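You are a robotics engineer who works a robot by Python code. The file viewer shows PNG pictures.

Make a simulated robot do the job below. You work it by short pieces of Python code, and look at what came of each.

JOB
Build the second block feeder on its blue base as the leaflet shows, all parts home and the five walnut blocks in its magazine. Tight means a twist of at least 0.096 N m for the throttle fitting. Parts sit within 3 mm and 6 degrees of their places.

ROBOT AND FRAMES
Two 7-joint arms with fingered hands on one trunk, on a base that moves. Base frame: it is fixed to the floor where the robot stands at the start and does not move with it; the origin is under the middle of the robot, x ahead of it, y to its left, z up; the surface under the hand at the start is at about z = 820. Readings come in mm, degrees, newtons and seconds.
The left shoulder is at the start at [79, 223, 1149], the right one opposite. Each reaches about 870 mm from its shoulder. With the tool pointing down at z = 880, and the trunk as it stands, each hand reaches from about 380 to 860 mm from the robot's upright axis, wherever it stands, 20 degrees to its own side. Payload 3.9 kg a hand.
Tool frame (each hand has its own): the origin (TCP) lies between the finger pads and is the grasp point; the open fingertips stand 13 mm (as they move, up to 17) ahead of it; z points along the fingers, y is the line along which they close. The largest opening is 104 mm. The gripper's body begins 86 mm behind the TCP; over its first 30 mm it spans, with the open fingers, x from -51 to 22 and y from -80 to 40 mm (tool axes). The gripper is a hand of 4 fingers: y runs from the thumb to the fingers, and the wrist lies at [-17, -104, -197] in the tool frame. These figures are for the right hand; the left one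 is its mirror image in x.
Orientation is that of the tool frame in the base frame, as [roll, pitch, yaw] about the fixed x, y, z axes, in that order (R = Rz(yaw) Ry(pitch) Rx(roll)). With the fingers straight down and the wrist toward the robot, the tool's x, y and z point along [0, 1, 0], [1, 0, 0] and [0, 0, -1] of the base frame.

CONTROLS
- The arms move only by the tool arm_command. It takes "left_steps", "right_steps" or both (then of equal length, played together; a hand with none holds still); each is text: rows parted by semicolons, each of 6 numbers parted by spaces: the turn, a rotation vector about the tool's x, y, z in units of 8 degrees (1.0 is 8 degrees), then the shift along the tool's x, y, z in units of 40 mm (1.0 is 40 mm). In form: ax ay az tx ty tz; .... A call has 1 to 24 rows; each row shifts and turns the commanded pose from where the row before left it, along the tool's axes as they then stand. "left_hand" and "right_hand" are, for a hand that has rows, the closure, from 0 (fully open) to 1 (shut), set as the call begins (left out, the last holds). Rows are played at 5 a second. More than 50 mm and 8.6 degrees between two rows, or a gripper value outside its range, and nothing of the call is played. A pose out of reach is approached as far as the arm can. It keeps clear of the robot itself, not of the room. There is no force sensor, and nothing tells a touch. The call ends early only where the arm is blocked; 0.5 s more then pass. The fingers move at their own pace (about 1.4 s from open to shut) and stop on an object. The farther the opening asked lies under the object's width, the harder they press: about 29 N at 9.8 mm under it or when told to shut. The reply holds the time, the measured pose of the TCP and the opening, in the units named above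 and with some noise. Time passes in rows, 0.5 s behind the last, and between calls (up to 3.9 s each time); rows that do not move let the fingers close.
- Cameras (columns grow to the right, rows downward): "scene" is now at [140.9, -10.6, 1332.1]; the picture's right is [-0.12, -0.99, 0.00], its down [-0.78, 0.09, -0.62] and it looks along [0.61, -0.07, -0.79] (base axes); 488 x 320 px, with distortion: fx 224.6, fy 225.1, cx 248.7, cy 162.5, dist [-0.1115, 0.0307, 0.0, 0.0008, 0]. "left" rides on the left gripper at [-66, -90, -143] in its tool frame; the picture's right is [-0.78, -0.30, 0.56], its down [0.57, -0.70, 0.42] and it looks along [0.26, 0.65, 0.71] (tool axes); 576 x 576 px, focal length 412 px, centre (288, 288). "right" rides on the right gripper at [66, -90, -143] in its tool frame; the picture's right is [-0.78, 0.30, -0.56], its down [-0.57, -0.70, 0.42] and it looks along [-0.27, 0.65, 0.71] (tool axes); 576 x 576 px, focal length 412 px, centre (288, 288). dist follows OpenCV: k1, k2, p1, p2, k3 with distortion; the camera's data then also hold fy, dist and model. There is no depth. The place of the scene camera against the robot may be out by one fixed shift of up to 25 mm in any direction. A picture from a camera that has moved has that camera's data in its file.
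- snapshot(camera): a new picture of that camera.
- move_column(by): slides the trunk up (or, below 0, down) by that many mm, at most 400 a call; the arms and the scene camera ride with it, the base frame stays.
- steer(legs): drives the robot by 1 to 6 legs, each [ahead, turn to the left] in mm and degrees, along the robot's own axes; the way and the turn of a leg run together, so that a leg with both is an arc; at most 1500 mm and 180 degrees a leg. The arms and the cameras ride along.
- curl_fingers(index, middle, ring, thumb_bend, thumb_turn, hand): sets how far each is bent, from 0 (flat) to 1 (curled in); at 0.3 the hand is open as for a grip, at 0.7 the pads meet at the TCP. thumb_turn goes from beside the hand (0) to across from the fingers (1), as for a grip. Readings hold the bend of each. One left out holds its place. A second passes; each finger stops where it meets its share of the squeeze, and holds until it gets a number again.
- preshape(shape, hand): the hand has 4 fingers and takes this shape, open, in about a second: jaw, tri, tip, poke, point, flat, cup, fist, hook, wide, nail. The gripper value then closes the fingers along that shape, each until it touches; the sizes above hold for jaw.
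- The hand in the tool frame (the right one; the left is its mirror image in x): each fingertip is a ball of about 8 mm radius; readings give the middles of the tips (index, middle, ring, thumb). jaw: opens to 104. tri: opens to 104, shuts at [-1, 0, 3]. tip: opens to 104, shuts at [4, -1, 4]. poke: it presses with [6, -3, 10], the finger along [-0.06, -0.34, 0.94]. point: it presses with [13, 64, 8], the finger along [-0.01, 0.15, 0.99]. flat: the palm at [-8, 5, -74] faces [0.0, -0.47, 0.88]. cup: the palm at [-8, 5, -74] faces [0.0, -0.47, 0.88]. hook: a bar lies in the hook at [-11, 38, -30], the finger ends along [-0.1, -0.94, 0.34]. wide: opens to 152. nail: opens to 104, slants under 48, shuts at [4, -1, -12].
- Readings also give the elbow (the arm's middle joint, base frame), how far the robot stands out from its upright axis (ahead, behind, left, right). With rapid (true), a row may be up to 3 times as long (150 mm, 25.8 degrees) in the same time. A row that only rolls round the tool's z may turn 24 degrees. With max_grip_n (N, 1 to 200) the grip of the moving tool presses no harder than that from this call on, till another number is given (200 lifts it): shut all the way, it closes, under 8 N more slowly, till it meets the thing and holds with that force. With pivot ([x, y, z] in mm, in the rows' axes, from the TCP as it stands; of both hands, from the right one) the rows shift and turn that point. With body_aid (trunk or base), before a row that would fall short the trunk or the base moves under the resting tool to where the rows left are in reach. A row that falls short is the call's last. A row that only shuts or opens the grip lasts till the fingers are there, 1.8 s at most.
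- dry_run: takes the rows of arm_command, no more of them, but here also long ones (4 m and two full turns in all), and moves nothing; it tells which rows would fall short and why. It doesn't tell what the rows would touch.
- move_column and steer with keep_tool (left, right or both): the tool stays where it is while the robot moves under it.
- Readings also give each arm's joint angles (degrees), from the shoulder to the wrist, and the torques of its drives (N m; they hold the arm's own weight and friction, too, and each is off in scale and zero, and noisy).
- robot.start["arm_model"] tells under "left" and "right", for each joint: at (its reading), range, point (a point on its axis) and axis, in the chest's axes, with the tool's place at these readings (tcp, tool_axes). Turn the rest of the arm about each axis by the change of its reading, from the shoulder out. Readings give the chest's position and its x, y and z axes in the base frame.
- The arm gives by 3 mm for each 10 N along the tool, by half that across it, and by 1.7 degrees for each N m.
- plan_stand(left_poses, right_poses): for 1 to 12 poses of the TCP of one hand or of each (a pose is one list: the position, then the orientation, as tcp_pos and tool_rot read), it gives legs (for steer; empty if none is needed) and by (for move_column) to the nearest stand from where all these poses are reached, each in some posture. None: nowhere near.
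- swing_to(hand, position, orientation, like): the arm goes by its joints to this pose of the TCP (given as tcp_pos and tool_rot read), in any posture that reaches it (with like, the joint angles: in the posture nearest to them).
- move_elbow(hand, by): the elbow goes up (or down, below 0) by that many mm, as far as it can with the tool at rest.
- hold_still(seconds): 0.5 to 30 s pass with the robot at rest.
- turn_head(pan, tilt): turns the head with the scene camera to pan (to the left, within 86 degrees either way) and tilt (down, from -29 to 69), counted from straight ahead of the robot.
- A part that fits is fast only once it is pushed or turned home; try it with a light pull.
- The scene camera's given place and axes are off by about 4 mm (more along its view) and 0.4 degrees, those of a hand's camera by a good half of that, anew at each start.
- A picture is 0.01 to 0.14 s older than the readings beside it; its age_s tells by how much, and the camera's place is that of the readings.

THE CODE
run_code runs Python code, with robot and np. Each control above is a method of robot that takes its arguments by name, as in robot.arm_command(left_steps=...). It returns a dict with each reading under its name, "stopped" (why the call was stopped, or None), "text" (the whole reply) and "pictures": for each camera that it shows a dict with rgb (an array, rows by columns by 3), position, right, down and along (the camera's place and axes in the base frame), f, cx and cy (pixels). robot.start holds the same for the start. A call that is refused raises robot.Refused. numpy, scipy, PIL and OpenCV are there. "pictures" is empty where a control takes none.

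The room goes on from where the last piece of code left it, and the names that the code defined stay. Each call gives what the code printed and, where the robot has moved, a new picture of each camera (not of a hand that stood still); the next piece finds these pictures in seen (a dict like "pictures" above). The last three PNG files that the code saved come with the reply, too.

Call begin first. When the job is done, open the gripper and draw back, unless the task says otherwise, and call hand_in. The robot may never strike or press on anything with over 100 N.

Request:
begin()

```text
The code runs in /workdir/runs/start0.
time_s: 0.0
left_tcp_pos: [511.2, 326.6, 1108.0]
left_tool_rot: [180.0, 0.0, 90.0]
left_grip_width: 103.7
left_shape: jaw
left_bend: [0.3, 0.3, 0.3, 0.3, 0.98]
left_fingertips: [[-11.5, 58.4, 3.5], [11.0, 59.9, 3.7], [34.8, 60.4, 0.2], [-0.5, -59.8, 1.3]]
left_joint angles: [24.7, 69.2, 8.3, 127.9, 67.9, -99.6, 38.8]
left_joint torques: [9.93, 12.7, 6.28, 0.63, -0.97, 0.64, 0.01]
left_elbow: [176.9, 486.1, 1078.2]
right_tcp_pos: [497.8, -87.6, 1046.7]
right_tool_rot: [-179.9, -0.1, 90.1]
right_grip_width: 103.5
right_shape: jaw
right_bend: [0.3, 0.3, 0.3, 0.3, 0.98]
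right_fingertips: [[11.9, 58.5, 3.4], [-11.0, 59.8, 3.8], [-35.1, 58.7, -0.1], [0.3, -59.7, 2.0]]
right_joint angles: [68.9, 63.9, -42.7, 118.3, -115.4, 92.9, -117.3]
right_joint torques: [11.85, 2.77, 11.56, -2.08, 0.11, -0.37, -0.04]
right_elbow: [298.6, -423.4, 1162.1]
trunk travel left (down, up): [-600.0, 340.0]
robot x, y, heading: [0.8, 1.7, -0.1]
stands out: [588.0, 235.0, 565.0, 496.0]
chest position: [0.4, 0.8, 1146.7]
chest axes: [[1.0, 0.0, -0.0002], [0.0, 1.0, -0.0001], [0.0002, 0.0001, 1.0]]
head pan, tilt: [-6.8, 52.0]
at 0 s; pictures: scene, right, left
```

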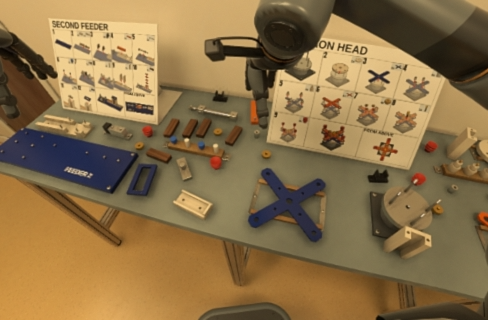

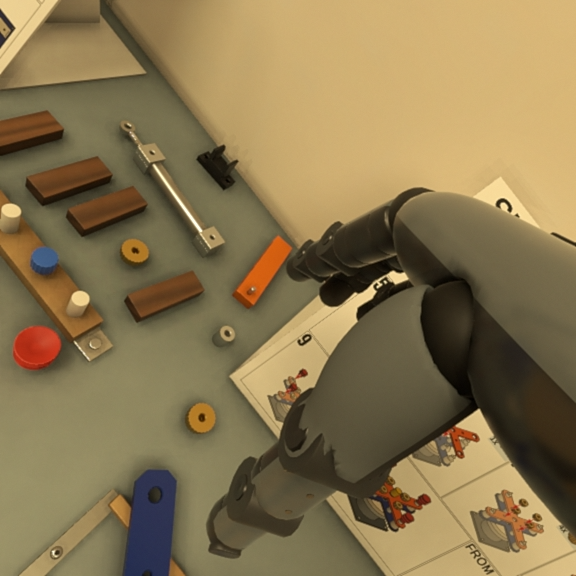

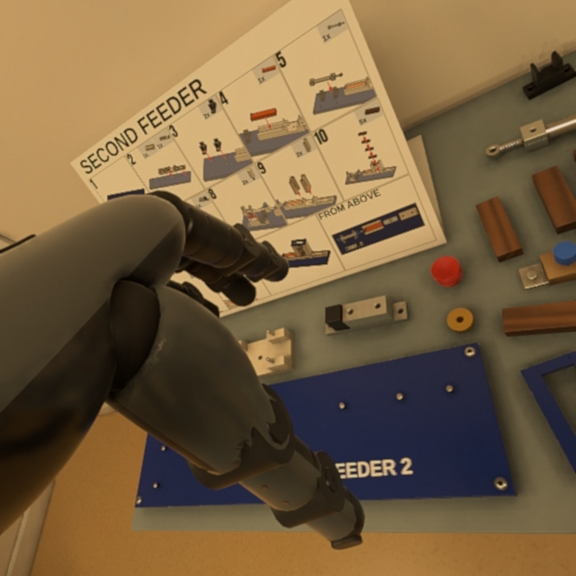

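```python
import numpy as np, cv2, json
from PIL import Image
s=robot.start
print(s.keys())
for k,v in s['pictures'].items():
    print(k,{a:b for a,b in v.items() if a!='rgb'})
print(s['arm_model'])
Image.fromarray(s['pictures']['scene']['rgb']).resize((488*3,320*3),Image.LANCZOS).save('a.png')
Image.fromarray(s['pictures']['left']['rgb']).resize((576*2,576*2),Image.LANCZOS).save('b.png')
print([m for m in dir(robot) if not m.startswith('_')])
```

```text
dict_keys(['stopped', 'text', 'time_s', 'left_tcp_pos', 'left_tool_rot', 'left_grip_width', 'left_shape', 'left_bend', 'left_fingertips', 'left_joint angles', 'left_joint torques', 'left_elbow', 'right_tcp_pos', 'right_tool_rot', 'right_grip_width', 'right_shape', 'right_bend', 'right_fingertips', 'right_joint angles', 'right_joint torques', 'right_elbow', 'trunk travel left (down, up)', 'robot x, y, heading', 'stands out', 'chest position', 'chest axes', 'head pan, tilt', 'pictures', 'arm_model'])
scene {'position': array([ 140.9,  -10.6, 1332.1]), 'right': array([-1.176e-01, -9.931e-01,  1.000e-04]), 'down': array([-0.7823,  0.0926, -0.616 ]), 'along': array([ 0.6117, -0.0725, -0.7878]), 'f': 224.6, 'cx': 248.7, 'cy': 162.5, 'fy': 225.1, 'dist': array([-0.1115,  0.0307,  0.    ,  0.0008,  0.    ]), 'model': 'radial', 'age_s': 0.023}
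right {'position': array([ 406.4,  -20.9, 1190. ]), 'right': array([ 0.2954, -0.7769,  0.5561]), 'down': array([-0.7009, -0.5717, -0.4263]), 'along': array([ 0.6492, -0.2639, -0.7134]), 'f': 411.7, 'cx': 288.0, 'cy': 288.0, 'age_s': 0.053}
left {'position': array([ 421.8,  260.5, 1252.5]), 'right': array([-0.2953, -0.7763, -0.5569]), 'down': array([-0.7019,  0.5718, -0.4247]), 'along': array([ 0.6481,  0.2655, -0.7137]), 'f': 411.7, 'cx': 288.0, 'cy': 288.0, 'age_s': 0.036}
{'left': {'at': [24.71, 69.21, 8.32, 127.87, 67.89, -99.58, 38.75], 'range': [[-66.0, 170.0], [-23.0, 147.0], [-147.0, 147.0], [2.0, 144.0], [-164.0, 164.0], [-115.0, 115.0], [-172.0, 172.0]], 'point': [[69.8, 153.5, 0.1], [78.4, 222.4, 1.9], [100.7, 302.1, -24.2], [178.1, 485.9, -69.6], [255.8, 439.0, -2.2], [405.7, 343.9, 159.1], [438.8, 343.9, 115.1]], 'axis': [[0.0001, -0.9553, -0.2956], [0.9084, -0.1236, 0.3995], [-0.2573, -0.9183, 0.3009], [0.4577, -0.3901, -0.799], [-0.5139, 0.6172, -0.5957], [-0.4999, -0.7799, -0.3767], [-0.6019, 0.0, 0.7986]], 'slides': [False, False, False, False, False, False, False], 'tcp': [510.2, 327.1, -37.5], 'tool_axes': [[0.0, 1.0, 0.0], [1.0, 0.0, 0.0001], [0.0001, 0.0, -1.0]]}, 'right': {'at': [68.94, 63.93, -42.71, 118.35, -115.39, 92.92, -117.26], 'range': [[-66.0, 170.0], [-23.0, 147.0], [-147.0, 147.0], [2.0, 144.0], [-164.0, 164.0], [-115.0, 115.0], [-172.0, 172.0]], 'point': [[69.8, -153.6, 0.1], [89.0, -219.2, 12.6], [144.5, -285.9, 10.9], [295.5, -423.8, 17.2], [359.0, -338.7, 56.1], [392.8, -104.7, 96.4], [425.9, -104.7, 52.5]], 'axis': [[-0.0001, -0.9554, 0.2955], [-0.3592, -0.2757, -0.8916], [0.6396, -0.7685, -0.02], [-0.2557, -0.2372, 0.9372], [0.3344, 0.8879, 0.316], [-0.7098, 0.4578, -0.5353], [0.6021, 0.0, -0.7984]], 'slides': [False, False, False, False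, False, False, False], 'tcp': [497.3, -87.9, -100.1], 'tool_axes': [[-0.0001, 1.0, -0.0001], [1.0, 0.0001, 0.0003], [0.0003, -0.0001, -1.0]]}}
['Refused', 'start']
at 0 s; pictures: a.png, b.png
```

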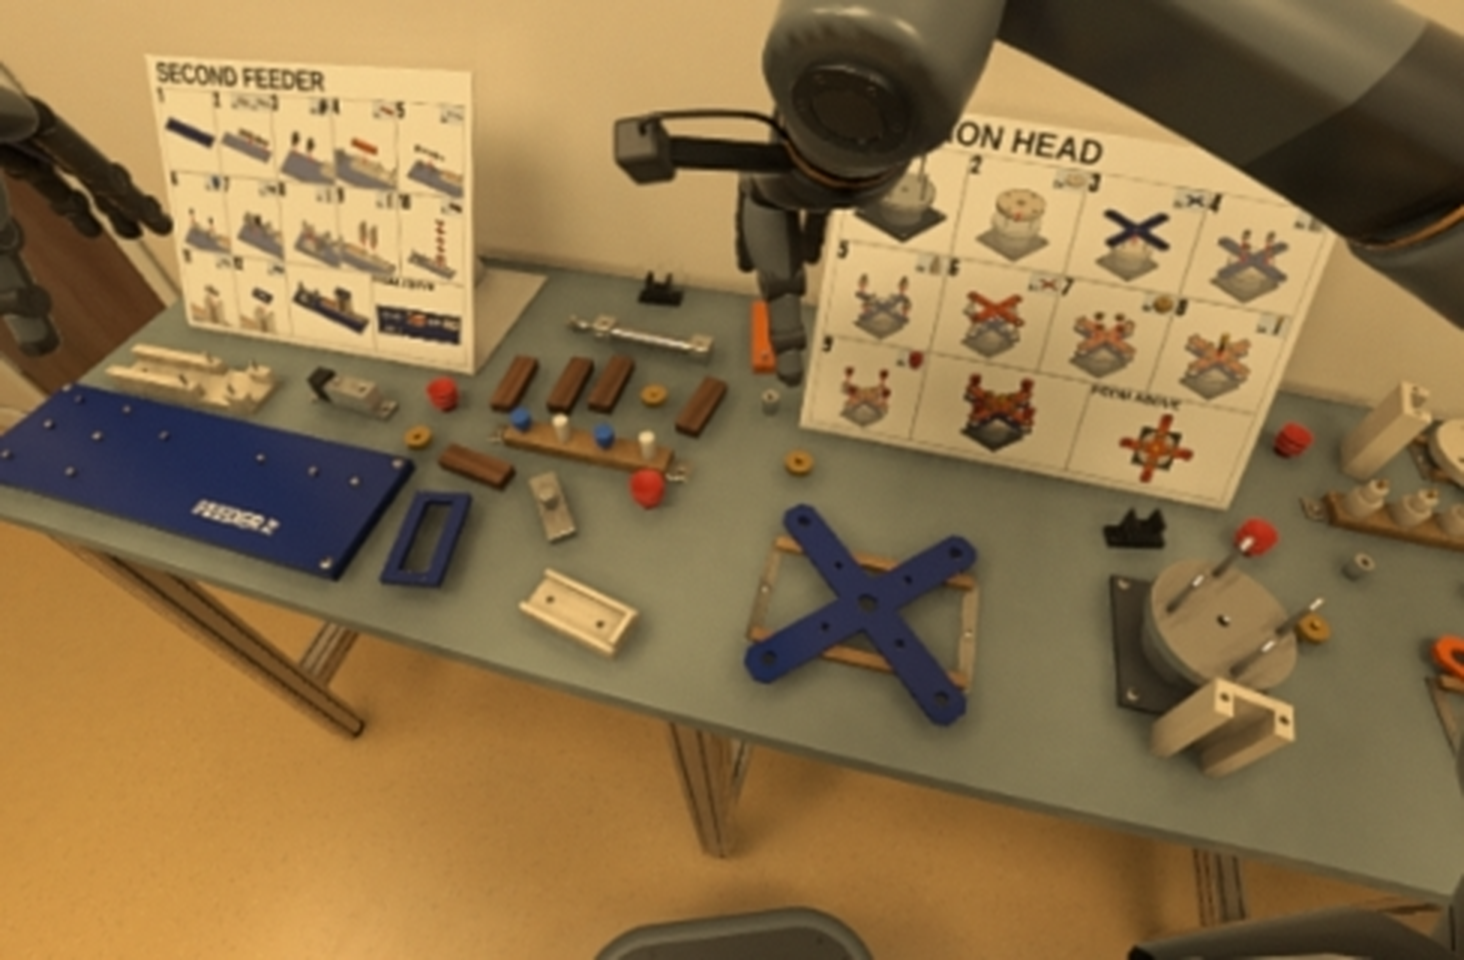

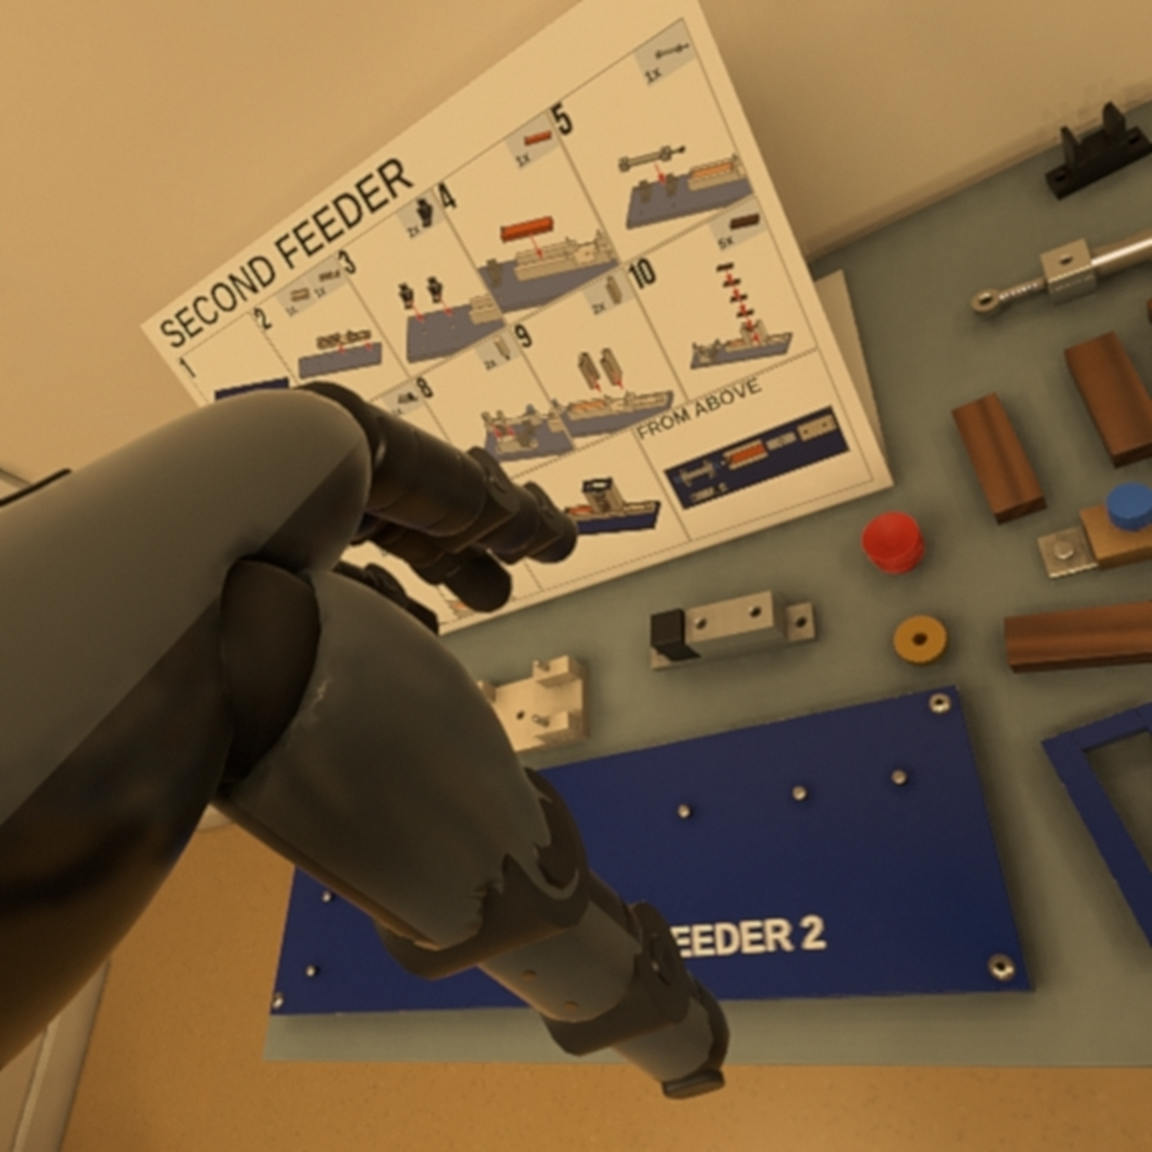

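```python
from scipy.spatial.transform import Rotation as Rot
np.set_printoptions(precision=1,suppress=True,linewidth=160)
def RPY(r): return Rot.from_euler('xyz',r,degrees=True).as_matrix()
def toRPY(R): return Rot.from_matrix(R).as_euler('xyz',degrees=True)
def Kd(p):
    K=np.array([[p['f'],0,p['cx']],[0,p.get('fy',p['f']),p['cy']],[0,0,1.]])
    d=np.array(p.get('dist',np.zeros(5)),float)
    return K,d
def camR(p):
    M=np.array([p['right'],p['down'],p['along']],float).T
    U,_,Vt=np.linalg.svd(M); return U@Vt
def ray(p,u,v):
    K,d=Kd(p)
    x=cv2.undistortPoints(np.array([[[u,v]]],float),K,d)[0,0]
    r=camR(p)@np.array([x[0],x[1],1.]); return np.array(p['position'],float),r/np.linalg.norm(r)
def onz(p,u,v,z=820):
    o,r=ray(p,u,v); return o+r*(z-o[2])/r[2]
def proj(p,X):
    K,d=Kd(p); X=np.atleast_2d(np.array(X,float))
    Xc=(X-p['position'])@camR(p)
    return cv2.projectPoints(Xc,np.zeros(3),np.zeros(3),K,d)[0][:,0,:]
def tri(obs):
    A=np.zeros((3,3));b=np.zeros(3);rs=[]
    for p,u,v in obs:
        o,r=ray(p,u,v);M=np.eye(3)-np.outer(r,r);A+=M;b+=M@o;rs.append((o,M))
    X=np.linalg.solve(A,b)
    return X,[round(float(np.linalg.norm(M@(X-o))),2) for o,M in rs]
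P0=s['pictures']
sc=P0['scene']
for n,(u,v) in dict(lfBL=(188,325),lfBR=(473,372),baseFR=(335,577),baseBR=(415,460),baseBL=(68,385),tableF1=(300,600),tableF2=(1100,810),tableB=(600,270),clip1=(660,295),clip2=(1135,540),tower=(1220,750),tower2=(1370,470),tray=(578,615),frame=(428,540),lf2BL=(800,428),lf2BR=(1228,508)).items():
    print(n,onz(sc,u/3,v/3))
L=P0['left']
for n,(u,v) in dict(lfBR=(892,486),baseFR=(1032,990),baseBR=(958,686),baseFL=(272,1012),tabFL=(266,1058)).items():
    print(n,onz(L,u/2,v/2))
print(tri([(sc,473/3,372/3),(L,446,243)]))
print(tri([(sc,418/3,435/3),(L,460,319)]))
print(tri([(sc,147/3,55/3),(L,70,163)]))
```

```text
lfBL [892.2 637.  820. ]
lfBR [741.2 232.6 820. ]
baseFR [480.1 325.9 820. ]
baseBR [613.9 275.4 820. ]
baseBL [794.1 749.1 820. ]
tableF1 [459.  353.3 820. ]
tableF2 [ 212. -279.  820.]
tableB [922.2  91.1 820. ]
clip1 [856.2  13.9 820. ]
clip2 [ 433.4 -413.7  820. ]
tower [ 238.3 -393.3  820. ]
tower2 [ 483.6 -724.2  820. ]
tray [419.2 100.2 820. ]
frame [511.9 244.2 820. ]
lf2BL [ 609.6 -122.5  820. ]
lf2BR [ 456.7 -529.7  820. ]
lfBR [722.  213.9 820. ]
baseFR [467.9 303.6 820. ]
baseBR [597.2 252.8 820. ]
baseFL [649.3 764.9 820. ]
tabFL [622.  773.3 820. ]
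(array([699.6, 216.8, 854.1]), [1.29, 1.29])
(array([609.4, 255. , 861.5]), [1.21, 1.21])
(array([ 940.8,  516. , 1109.5]), [4.63, 4.63])
at 0 s; pictures: none, as the robot has not moved
```

```python
S=dict(robot.start)   # last readings
def upd(r):
    for k,v in r.items():
        if k not in('pictures',): S[k]=v
    if r.get('stopped'): print('STOPPED:',r['stopped'])
    return r
def pose(h): return np.array(S[h+'_tcp_pos'],float),RPY(S[h+'_tool_rot'])
def mkrows(p0,R0,p1,R1,step=35,astep=7.5,n=None):
    rv=Rot.from_matrix(R0.T@R1).as_rotvec()
    if n is None: n=int(max(1,np.ceil(np.linalg.norm(p1-p0)/step-1e-9),np.ceil(np.degrees(np.linalg.norm(rv))/astep-1e-9)))
    rows=[];R=R0.copy();dR=Rot.from_rotvec(rv/n).as_matrix()
    for i in range(n):
        t=R.T@(p1-p0)/n
        rows.append(np.r_[np.degrees(rv/n)/8,t/40]);R=R@dR
    return rows
def txt(rows): return '; '.join(' '.join('%.5f'%x for x in r) for r in rows)
def play(h,rows,grip=None,**kw):
    r=None
    for i in range(0,len(rows),24):
        a={h+'_steps':txt(rows[i:i+24])}
        if grip is not None and i==0: a[h+'_hand']=grip
        r=upd(robot.arm_command(**a,**kw))
        if r.get('stopped'): break
    return r
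def goto(h,p=None,R=None,step=35,astep=7.5,grip=None,quiet=False,**kw):
    p0,R0=pose(h)
    p=p0 if p is None else np.array(p,float); R=R0 if R is None else R
    r=play(h,mkrows(p0,R0,p,R,step,astep),grip,**kw)
    p1,R1=pose(h)
    if not quiet: print(h,'at',p1,'err',p1-p,'ang %.1f'%np.degrees(Rot.from_matrix(R.T@R1).magnitude()),'w',S[h+'_grip_width'])
    return r
def dry(h,p,R,p0=None,R0=None):
    a,b=pose(h)
    rows=mkrows(a,b,np.array(p,float),R,60,15)
    return robot.dry_run(**{h+'_steps':txt(rows)})['text']
def snap(c):
    r=robot.snapshot(camera=c); upd(r); return r['pictures'][c]
def save(p,name,box=None,k=2):
    im=p['rgb'] if isinstance(p,dict) else p
    if box: im=im[box[1]:box[3],box[0]:box[2]]
    Image.fromarray(im).resize((int(im.shape[1]*k),int(im.shape[0]*k)),Image.LANCZOS).save(name)
p,R=pose('left')
r=goto('left',p+[40,130,0])
print(r['text'])
L1=snap('left'); save(L1,'a.png')
```

```text
left at [ 551.   459.1 1109.6] err [-0.2  2.5  1.6] ang 0.0 w 103.7
time_s: 1.4
left_tcp_pos: [551.0, 459.1, 1109.6]
left_tool_rot: [180.0, 0.0, 90.0]
left_grip_width: 103.7
left_shape: jaw
left_bend: [0.3, 0.3, 0.3, 0.3, 0.98]
left_fingertips: [[-11.5, 58.4, 3.5], [11.0, 59.9, 3.7], [34.8, 60.4, 0.2], [-0.5, -59.8, 1.3]]
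left_joint angles: [23.8, 70.9, 12.9, 105.9, 68.8, -93.8, 17.0]
left_joint torques: [10.13, 16.89, 6.26, 2.23, -0.89, 0.94, 0.07]
left_elbow: [171.7, 492.3, 1086.8]
right_tcp_pos: [497.8, -88.0, 1046.6]
right_tool_rot: [-179.9, -0.1, 90.1]
right_grip_width: 103.5
right_shape: jaw
right_bend: [0.3, 0.3, 0.3, 0.3, 0.98]
right_fingertips: [[11.9, 58.5, 3.4], [-11.0, 59.8, 3.8], [-35.1, 58.7, -0.1], [0.3, -59.7, 2.0]]
right_joint angles: [68.9, 63.9, -42.7, 118.3, -115.4, 92.9, -117.3]
right_joint torques: [12.06, 2.23, 11.52, -2.26, 0.08, -0.37, -0.06]
right_elbow: [298.6, -423.4, 1162.1]
left joints allow a turn about the tool's z of: [90.0, -160.0]
trunk travel left (down, up): [-600.0, 340.0]
robot x, y, heading: [0.8, 1.7, -0.1]
stands out: [628.0, 235.0, 562.0, 496.0]
chest position: [0.2, 0.3, 1146.7]
chest axes: [[1.0, 0.0, 0.0], [0.0, 1.0, 0.0004], [0.0, -0.0004, 1.0]]
head pan, tilt: [-6.8, 52.0]
at 1 s; pictures: scene, left, a.png
```

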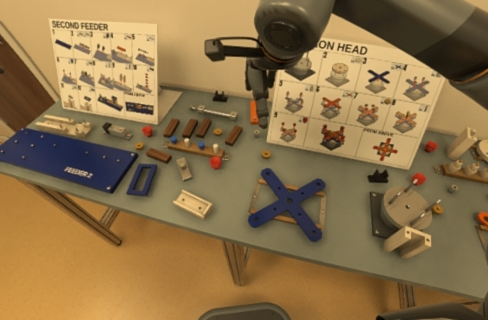

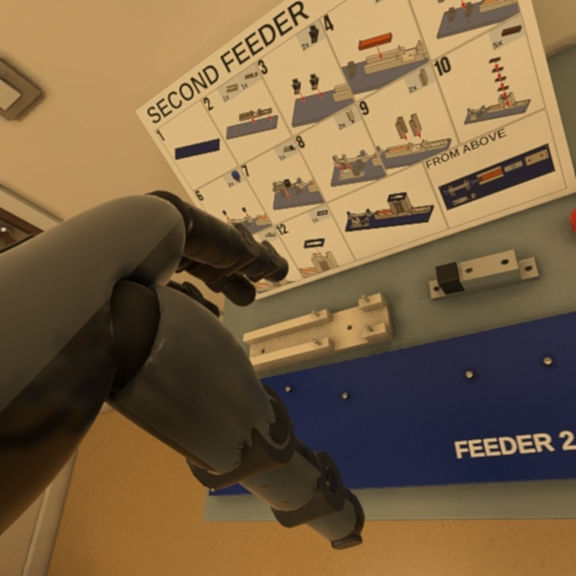

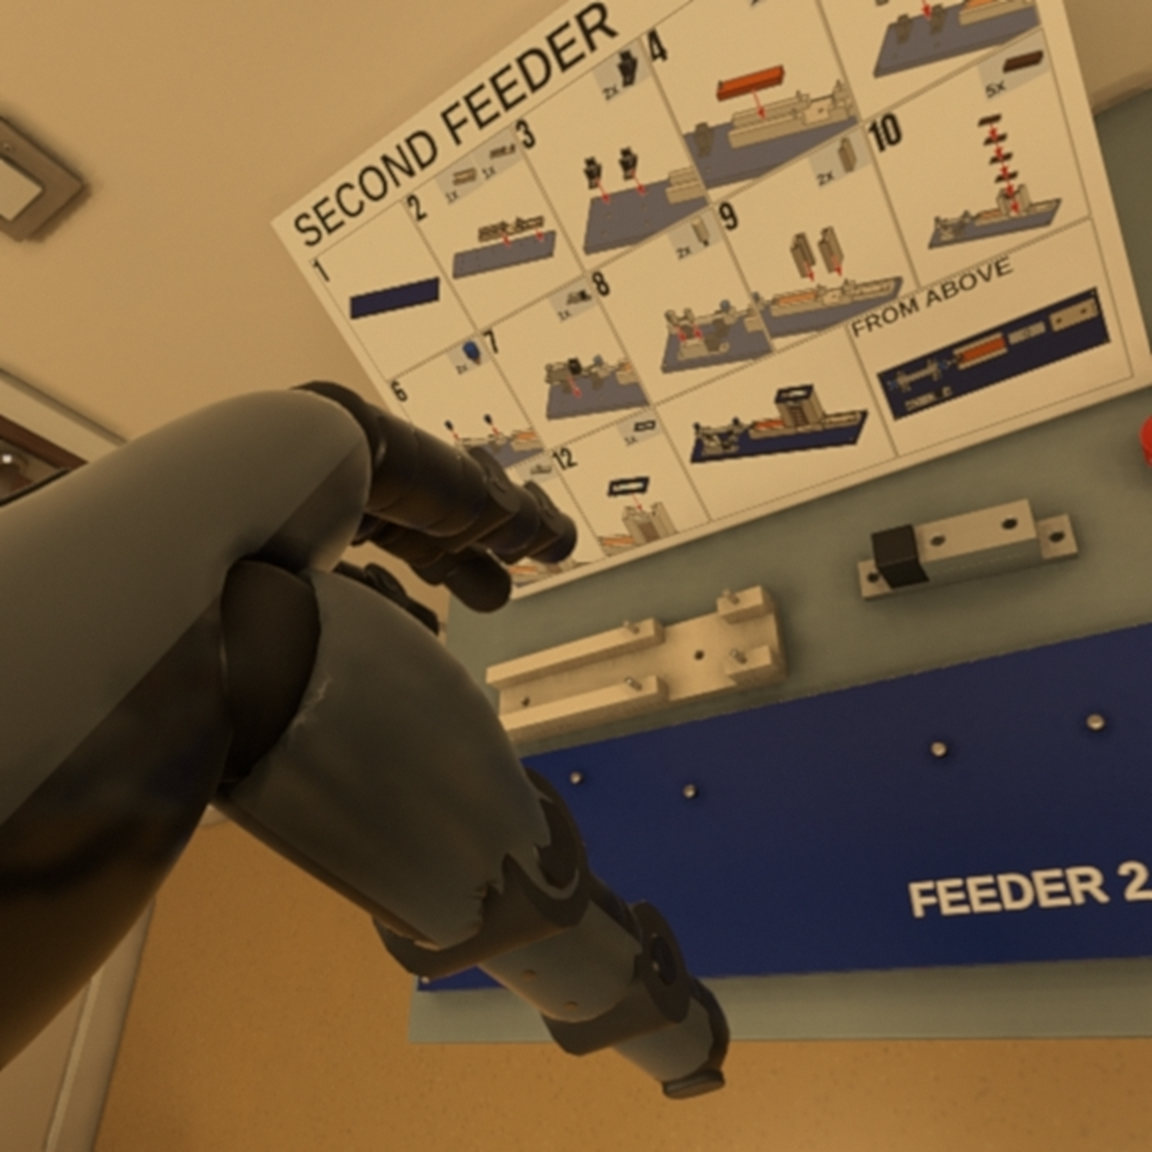

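```python
def T2(a,b,pa=L,pb=None):
    return tri([(pa,a[0]/2,a[1]/2),(pb or L1,b[0]/2,b[1]/2)])
print('pin1',T2((684,811),(938,749)))
print('pin2',T2((799,792),(1095,721)))
print('valve hole',T2((801,622),(1057,536)))
print('valve port',T2((755,611),(1009,523)))
print('lf TL',T2((141,326),(271,222)))
print('tab FL',T2((266,1058),(409,1042)))
print('base FL',T2((272,1012),(419,991)))
print('lf inner corner',T2((690,540),(897,456)))
print(L1['position'],S['left_tcp_pos'])
for i in range(5):
    p=snap('left');print(p['position'],S['left_tcp_pos'],S['left_tool_rot'],S['robot x, y, heading'],S['time_s'])
```

```text
pin1 (array([606.3, 408.6, 841.3]), [0.68, 0.68])
pin2 (array([582.8, 347. , 841.6]), [0.66, 0.66])
valve hole (array([673.1, 301.4, 827.9]), [0.73, 0.73])
valve port (array([681.4, 317.6, 851.2]), [1.01, 1.01])
lf TL (array([1005.8,  549. , 1084.6]), [1.1, 1.1])
tab FL (array([620.9, 773. , 820.4]), [0.87, 0.87])
base FL (array([637.8, 742.3, 839.5]), [1.19, 1.19])
lf inner corner (array([767.3, 332.9, 832.9]), [0.89, 0.89])
[ 461.1  392.5 1251.5] [551.0, 459.1, 1109.6]
[ 461.1  392.5 1251.5] [551.0, 459.1, 1109.6] [180.0, 0.0, 90.0] [0.8, 1.7, -0.1] 1.4
[ 461.1  392.5 1251.5] [551.0, 459.1, 1109.6] [180.0, 0.0, 90.0] [0.8, 1.7, -0.1] 1.4
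[ 461.1  392.5 1251.5] [551.0, 459.1, 1109.6] [180.0, 0.0, 90.0] [0.8, 1.7, -0.1] 1.4
[ 461.1  392.5 1251.5] [551.0, 459.1, 1109.6] [180.0, 0.0, 90.0] [0.8, 1.7, -0.1] 1.4
[ 461.1  392.5 1251.5] [551.0, 459.1, 1109.6] [180.0, 0.0, 90.0] [0.8, 1.7, -0.1] 1.4
at 1 s; pictures: none, as the robot has not moved
```

```python
ims=[]
HP={}
for pan,tilt in [(80,45),(35,55),(-50,45),(-86,55)]:
    upd(robot.turn_head(pan=pan,tilt=tilt)); p=snap('scene'); HP[(pan,tilt)]=p; ims.append(p['rgb'])
save(np.vstack([np.hstack(ims[:2]),np.hstack(ims[2:])]),'a.png',k=1.6)
save(ims[2],'b.png',k=3)
```

```text
at 8 s; pictures: scene, a.png, b.png
```

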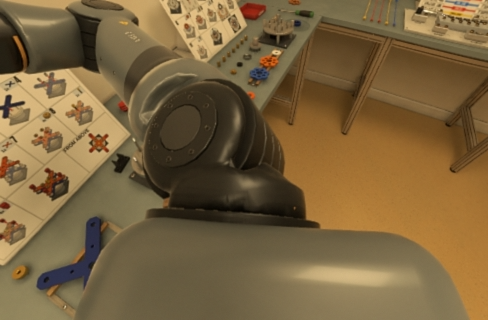

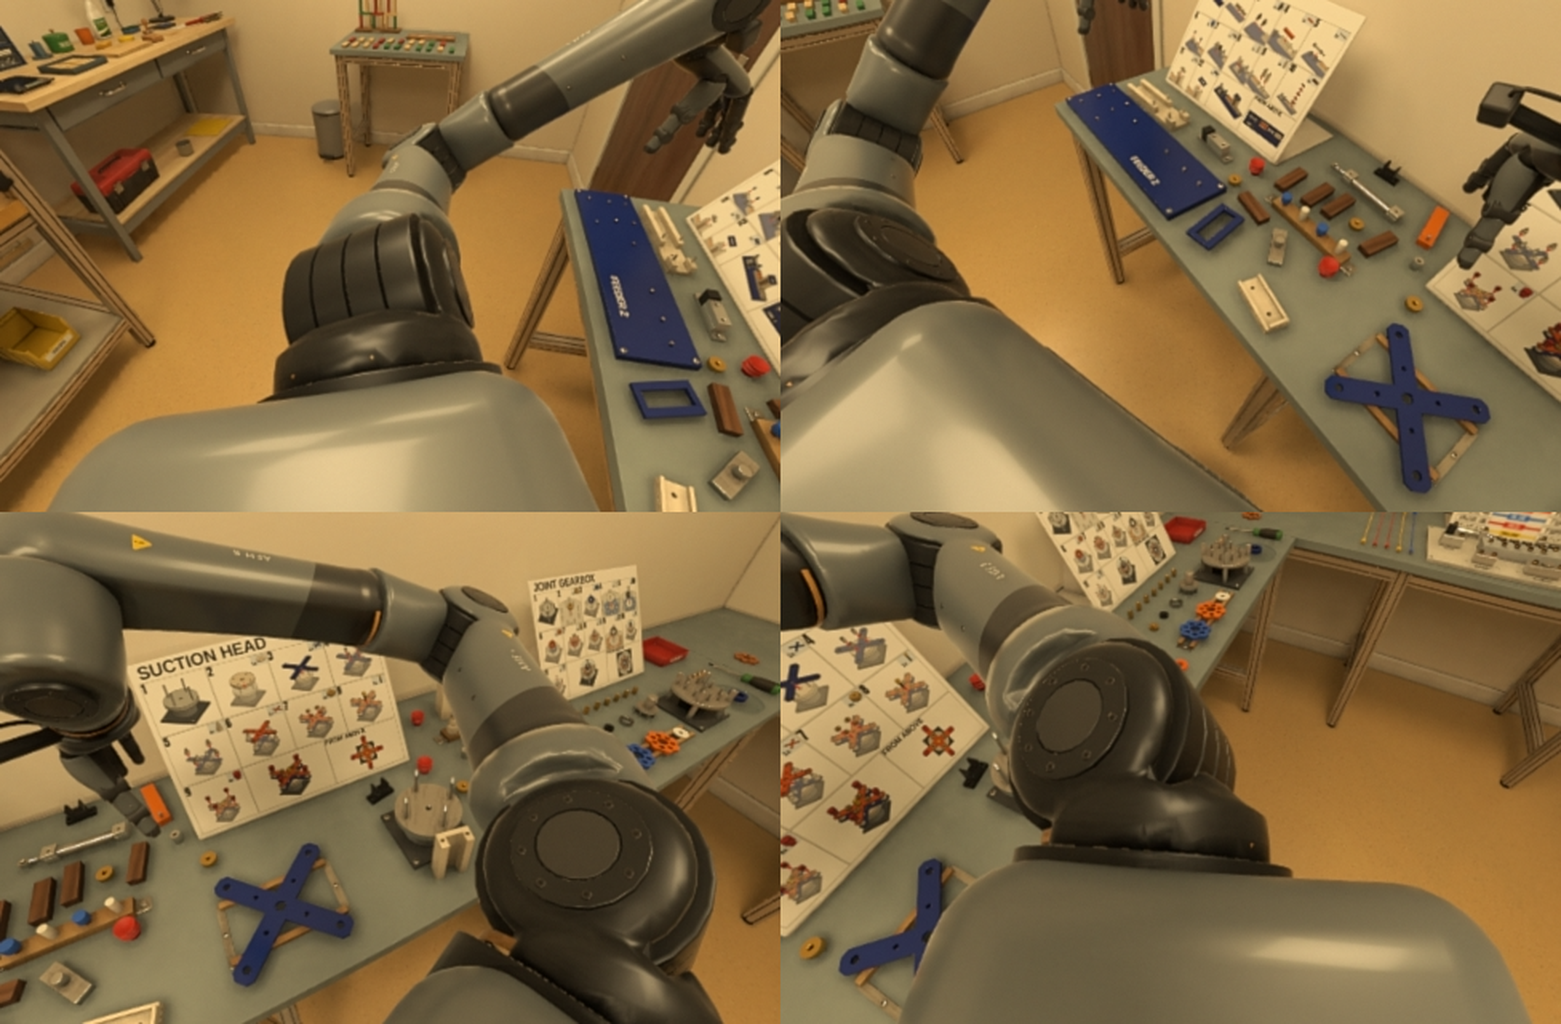

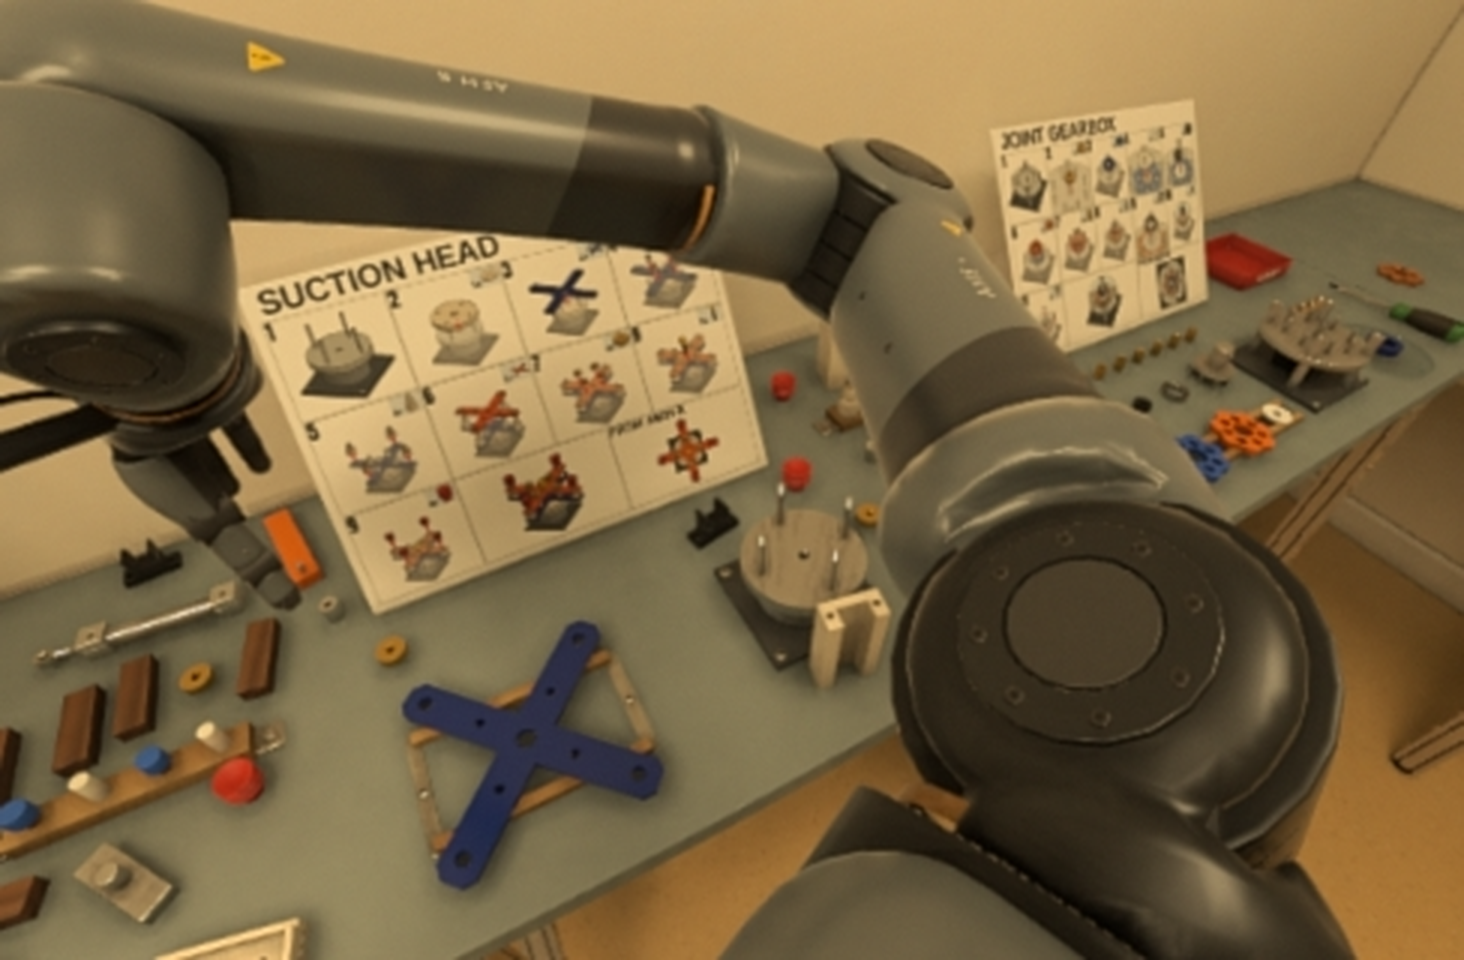

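```python
TH=np.radians(-20.9)
RT=np.array([[np.cos(TH),-np.sin(TH),0],[np.sin(TH),np.cos(TH),0],[0,0,1]])
toT=lambda p: np.array(p)@RT
toB=lambda p: RT@np.array(p,float)
p=HP[(80,45)]
for n,(u,v) in dict(leg1=(150,343),leg2=(135,258),leg3=(250,142),tabfoot=(510,368),stool=(350,175)).items(): print(n,toT(onz(p,u/1.6,v/1.6,0)))
print('near bench top',toT(onz(p,10/1.6,210/1.6,800)))
print('mid foot',toT(onz(sc,720/3,855/3,0)), 'left foot',toT(onz(sc,360/3,735/3,0)))
print('base front',onz(sc,820/3,912/3,200),onz(sc,820/3,912/3,300))
print(toT([722,213.9,820]),toT([1005.8,549,1084.6]),toT([620.9,773,820]),toT([637.8,742.3,839]))
upd(robot.turn_head(pan=0,tilt=52))
```

```text
leg1 [-1222.1   703.1     0. ]
leg2 [-1683.4  1166.3     0. ]
leg3 [-1676.8  2541.5    -0. ]
tabfoot [347.5 901.3   0. ]
stool [-711.4 2187.7    0. ]
near bench top [-1180.1   636.2   800. ]
mid foot [320.8 135.8   0. ] left foot [336.8 899.7   0. ]
base front [ 220.8 -129.4  200. ] [ 213.8 -118.9  300. ]
[598.2 457.4 820. ] [ 743.8  871.7 1084.6] [304.3 943.6 820. ] [331. 921. 839.]
at 10 s; pictures: scene
```

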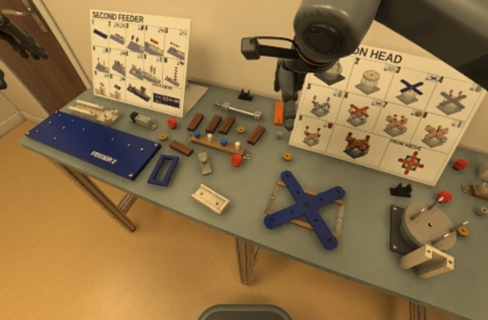

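```python
RD=RPY([180,0,90])
goto('left',[480,300,1130],RD)
goto('right',[480,-250,1130],RD)
def base(): return np.array(S['robot x, y, heading'],float)
def wrap(a): return (a+180)%360-180
r=upd(robot.steer(legs=[[-130,0]])); print(base(),S['stands out'])
tgt=toB([-130,620,0])[:2]
b=base(); d=tgt-b[:2]; hd=np.degrees(np.arctan2(d[1],d[0]))
r=upd(robot.steer(legs=[[0,float(wrap(hd-b[2]))],[float(np.linalg.norm(d)),0],[0,float(wrap(-20.9-hd))]]))
print(r['text']); print(toT([*base()[:2],0]))
```

```text
left at [ 478.7  296.7 1129.8] err [-1.3 -3.3 -0.2] ang 0.1 w 103.9
right at [ 477.9 -249.3 1130.4] err [-2.1  0.7  0.4] ang 0.2 w 103.7
[-132.3    1.8   -0.1] [555.0, 235.0, 576.0, 569.0]
time_s: 26.4
left_tcp_pos: [659.9, 737.8, 1131.9]
left_tool_rot: [179.9, 0.0, 68.6]
left_grip_width: 103.9
left_shape: jaw
left_bend: [0.3, 0.3, 0.3, 0.3, 0.98]
left_fingertips: [[-11.5, 58.4, 3.5], [11.0, 59.9, 3.7], [34.8, 60.4, 0.2], [-0.5, -59.8, 1.3]]
left_joint angles: [24.4, 78.2, 10.9, 133.6, 77.3, -97.8, 46.7]
left_joint torques: [8.48, 11.22, 6.3, -0.86, -1.14, 0.55, 0.01]
left_elbow: [436.9, 1038.2, 1114.8]
right_tcp_pos: [459.7, 226.4, 1131.3]
right_tool_rot: [-180.0, 0.0, 68.8]
right_grip_width: 103.7
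right_shape: jaw
right_bend: [0.3, 0.3, 0.3, 0.3, 0.98]
right_fingertips: [[11.9, 58.5, 3.4], [-11.0, 59.8, 3.8], [-35.3, 60.4, -0.3], [0.3, -59.7, 2.0]]
right_joint angles: [51.2, 101.0, -21.8, 116.3, -87.1, 78.5, -142.6]
right_joint torques: [8.53, 4.71, 10.49, -3.86, 0.37, -0.5, -0.03]
right_elbow: [53.5, 123.0, 1231.0]
trunk travel left (down, up): [-598.0, 342.0]
robot x, y, heading: [107.5, 634.6, -21.2]
stands out: [557.0, 242.0, 576.0, 569.0]
chest position: [105.8, 633.3, 1145.1]
chest axes: [[0.932, -0.3625, -0.0001], [0.3625, 0.932, 0.0002], [0.0, -0.0002, 1.0]]
head pan, tilt: [0.0, 52.0]
[-126.   631.2    0. ]
at 26 s; pictures: scene, right, left
```

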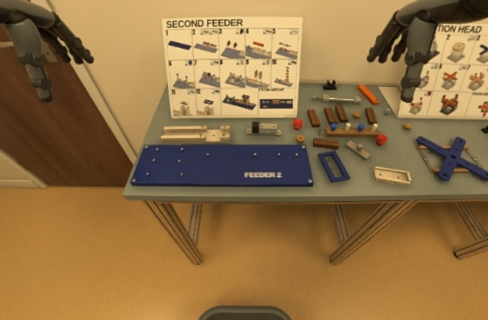

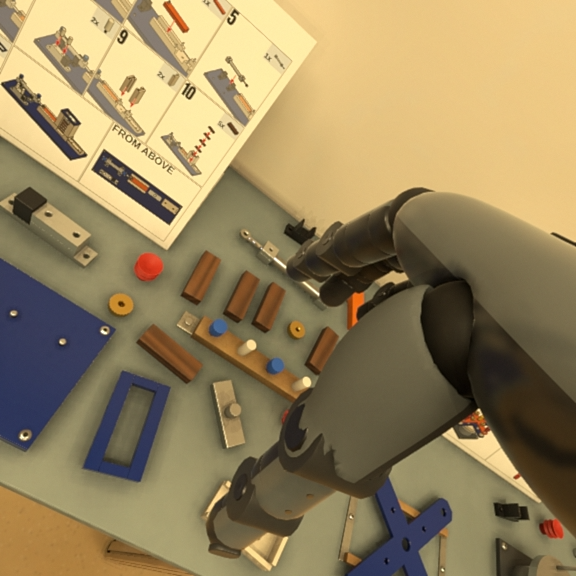

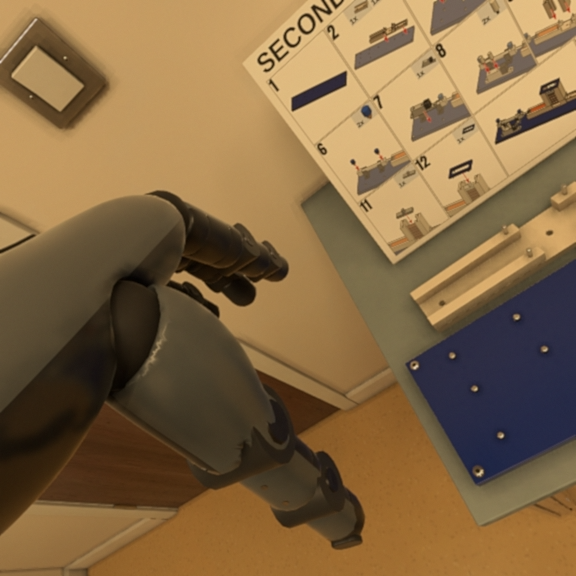

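```python
def pose(h): return toT(np.array(S[h+'_tcp_pos'],float)),RT.T@RPY(S[h+'_tool_rot'])
def picT(p):
    q=dict(p)
    for k in('position','right','down','along'): q[k]=toT(p[k])
    return q
def snap(c):
    r=robot.snapshot(camera=c); upd(r); q=picT(r['pictures'][c]); q['cam']=c
    if c!='scene': q['tcp'],q['R']=pose(c)
    return q
def Rz(a): return Rot.from_euler('z',a,degrees=True).as_matrix()
def Ry(a): return Rot.from_euler('y',a,degrees=True).as_matrix()
def Rx(a): return Rot.from_euler('x',a,degrees=True).as_matrix()
RD=RPY([180,0,90])
CAM={}
for h in('left','right'):
    q=snap(h); CAM[h]=(q['R'].T@(q['position']-q['tcp']),q['R'].T@camR(q))
    print(h,CAM[h][0]);print(np.round(CAM[h][1].T*1000))
Lw=snap('left');Rw=snap('right')
def rect(p,O,ex,ey,xr,yr,k=4,interp=cv2.INTER_CUBIC):
    # plane picture: x to the right, y up
    xs=xr[0]+(np.arange(int((xr[1]-xr[0])*k))+.5)/k; ys=yr[1]-(np.arange(int((yr[1]-yr[0])*k))+.5)/k
    X=np.array(O,float)+xs[None,:,None]*np.array(ex,float)+ys[:,None,None]*np.array(ey,float)
    Xc=(X-p['position'])@camR(p); K,d=Kd(p)
    x=Xc[...,0]/Xc[...,2];y=Xc[...,1]/Xc[...,2]
    r2=x*x+y*y;f=1+d[0]*r2+d[1]*r2*r2
    xd=x*f+2*d[2]*x*y+d[3]*(r2+2*x*x);yd=y*f+d[2]*(r2+2*y*y)+2*d[3]*x*y
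    u=(K[0,0]*xd+K[0,2]).astype(np.float32);v=(K[1,1]*yd+K[1,2]).astype(np.float32)
    u[Xc[...,2]<0]=-9
    return cv2.remap(p['rgb'],u,v,interp)
print(tri([(Lw,243,63),(picT(L1),271/2,222/2),(picT(L),70.5,163)]))
print(tri([(Rw,166,249),(picT(L),446,243)]))
print(tri([(Lw,482,524),(picT(L1),409/2,1042/2),(picT(L),133,529)]))
LO=np.array([598,872,820.]);Lex=np.array([0,-1,0.]);Ley=np.array([.48,0,.877]);Ln=np.array([-.877,0,.48])
upd(robot.preshape(shape='fist',hand='left'))
Rl=Ry(-15)@Rz(-5)@RD
def campose(h,C,R): return np.array(C,float)-R@CAM[h][0]
C=LO+Lex*70+Ley*215+Ln*235
print(C,campose('left',C,Rl))
print(dry('left',campose('left',C,Rl),Rl))
```

```text
left [ -66.3  -88.1 -141.4]
[[-777. -295.  557.]
 [ 571. -702.  425.]
 [ 266.  648.  714.]]
right [  67.1  -90.6 -143.5]
[[-777.  296. -556.]
 [-572. -701.  426.]
 [-264.  648.  714.]]
(array([ 744.6,  872.4, 1084.2]), [0.06, 1.08, 1.12])
(array([572.9, 451.8, 855.6]), [0.74, 0.74])
(array([304.7, 943. , 821. ]), [0.66, 1.21, 0.55])
[ 495.1  802.  1121.4] [ 622.   860.4 1009. ]
every row is in reach
left fingertips at the last pose, as now bent (base frame): [[867.0, 581.0, 1059.0], [874.0, 598.0, 1058.0], [878.0, 617.0, 1061.0], [890.0, 552.0, 1033.0]]
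at 28 s; pictures: scene, left
```

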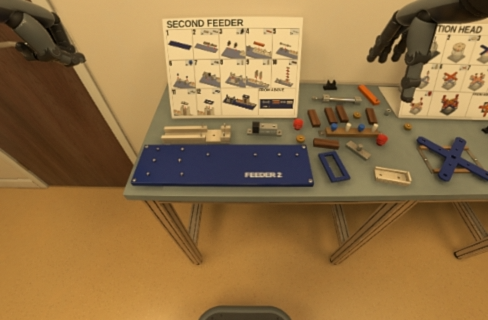

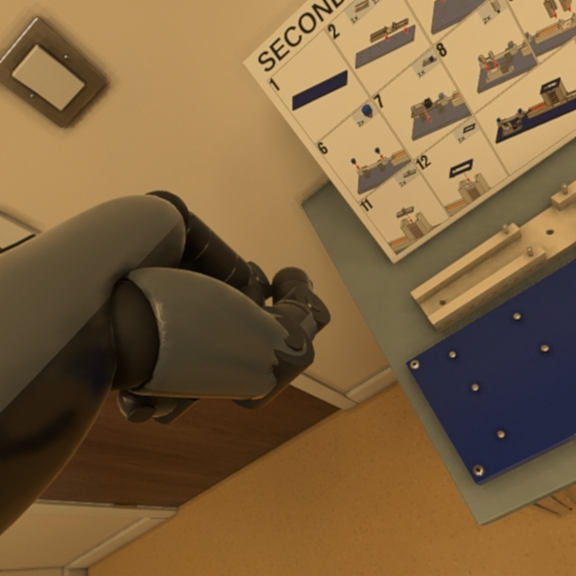

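```python
LF=[]
for x,y in [(40,215),(170,215),(300,215)]:
    C=LO+Lex*x+Ley*y+Ln*212
    goto('left',campose('left',C,Rl),Rl)
    LF.append(snap('left'))
for i,(q,x) in enumerate(zip(LF,(0,110,240))):
    Image.fromarray(rect(q,LO,Lex,Ley,(x-5,x+195),(80,305),5)).save('abc'[i]+'.png')
```

```text
left at [643.1 887.9 997.3] err [ 0.9 -2.4 -0.7] ang 0.5 w 0.0
left at [643.6 761.6 997.6] err [ 1.4  1.2 -0.4] ang 0.4 w 0.0
left at [640.  631.6 997.7] err [-2.2  1.2 -0.3] ang 0.4 w 0.0
at 33 s; pictures: scene, left, a.png, b.png, c.png
```

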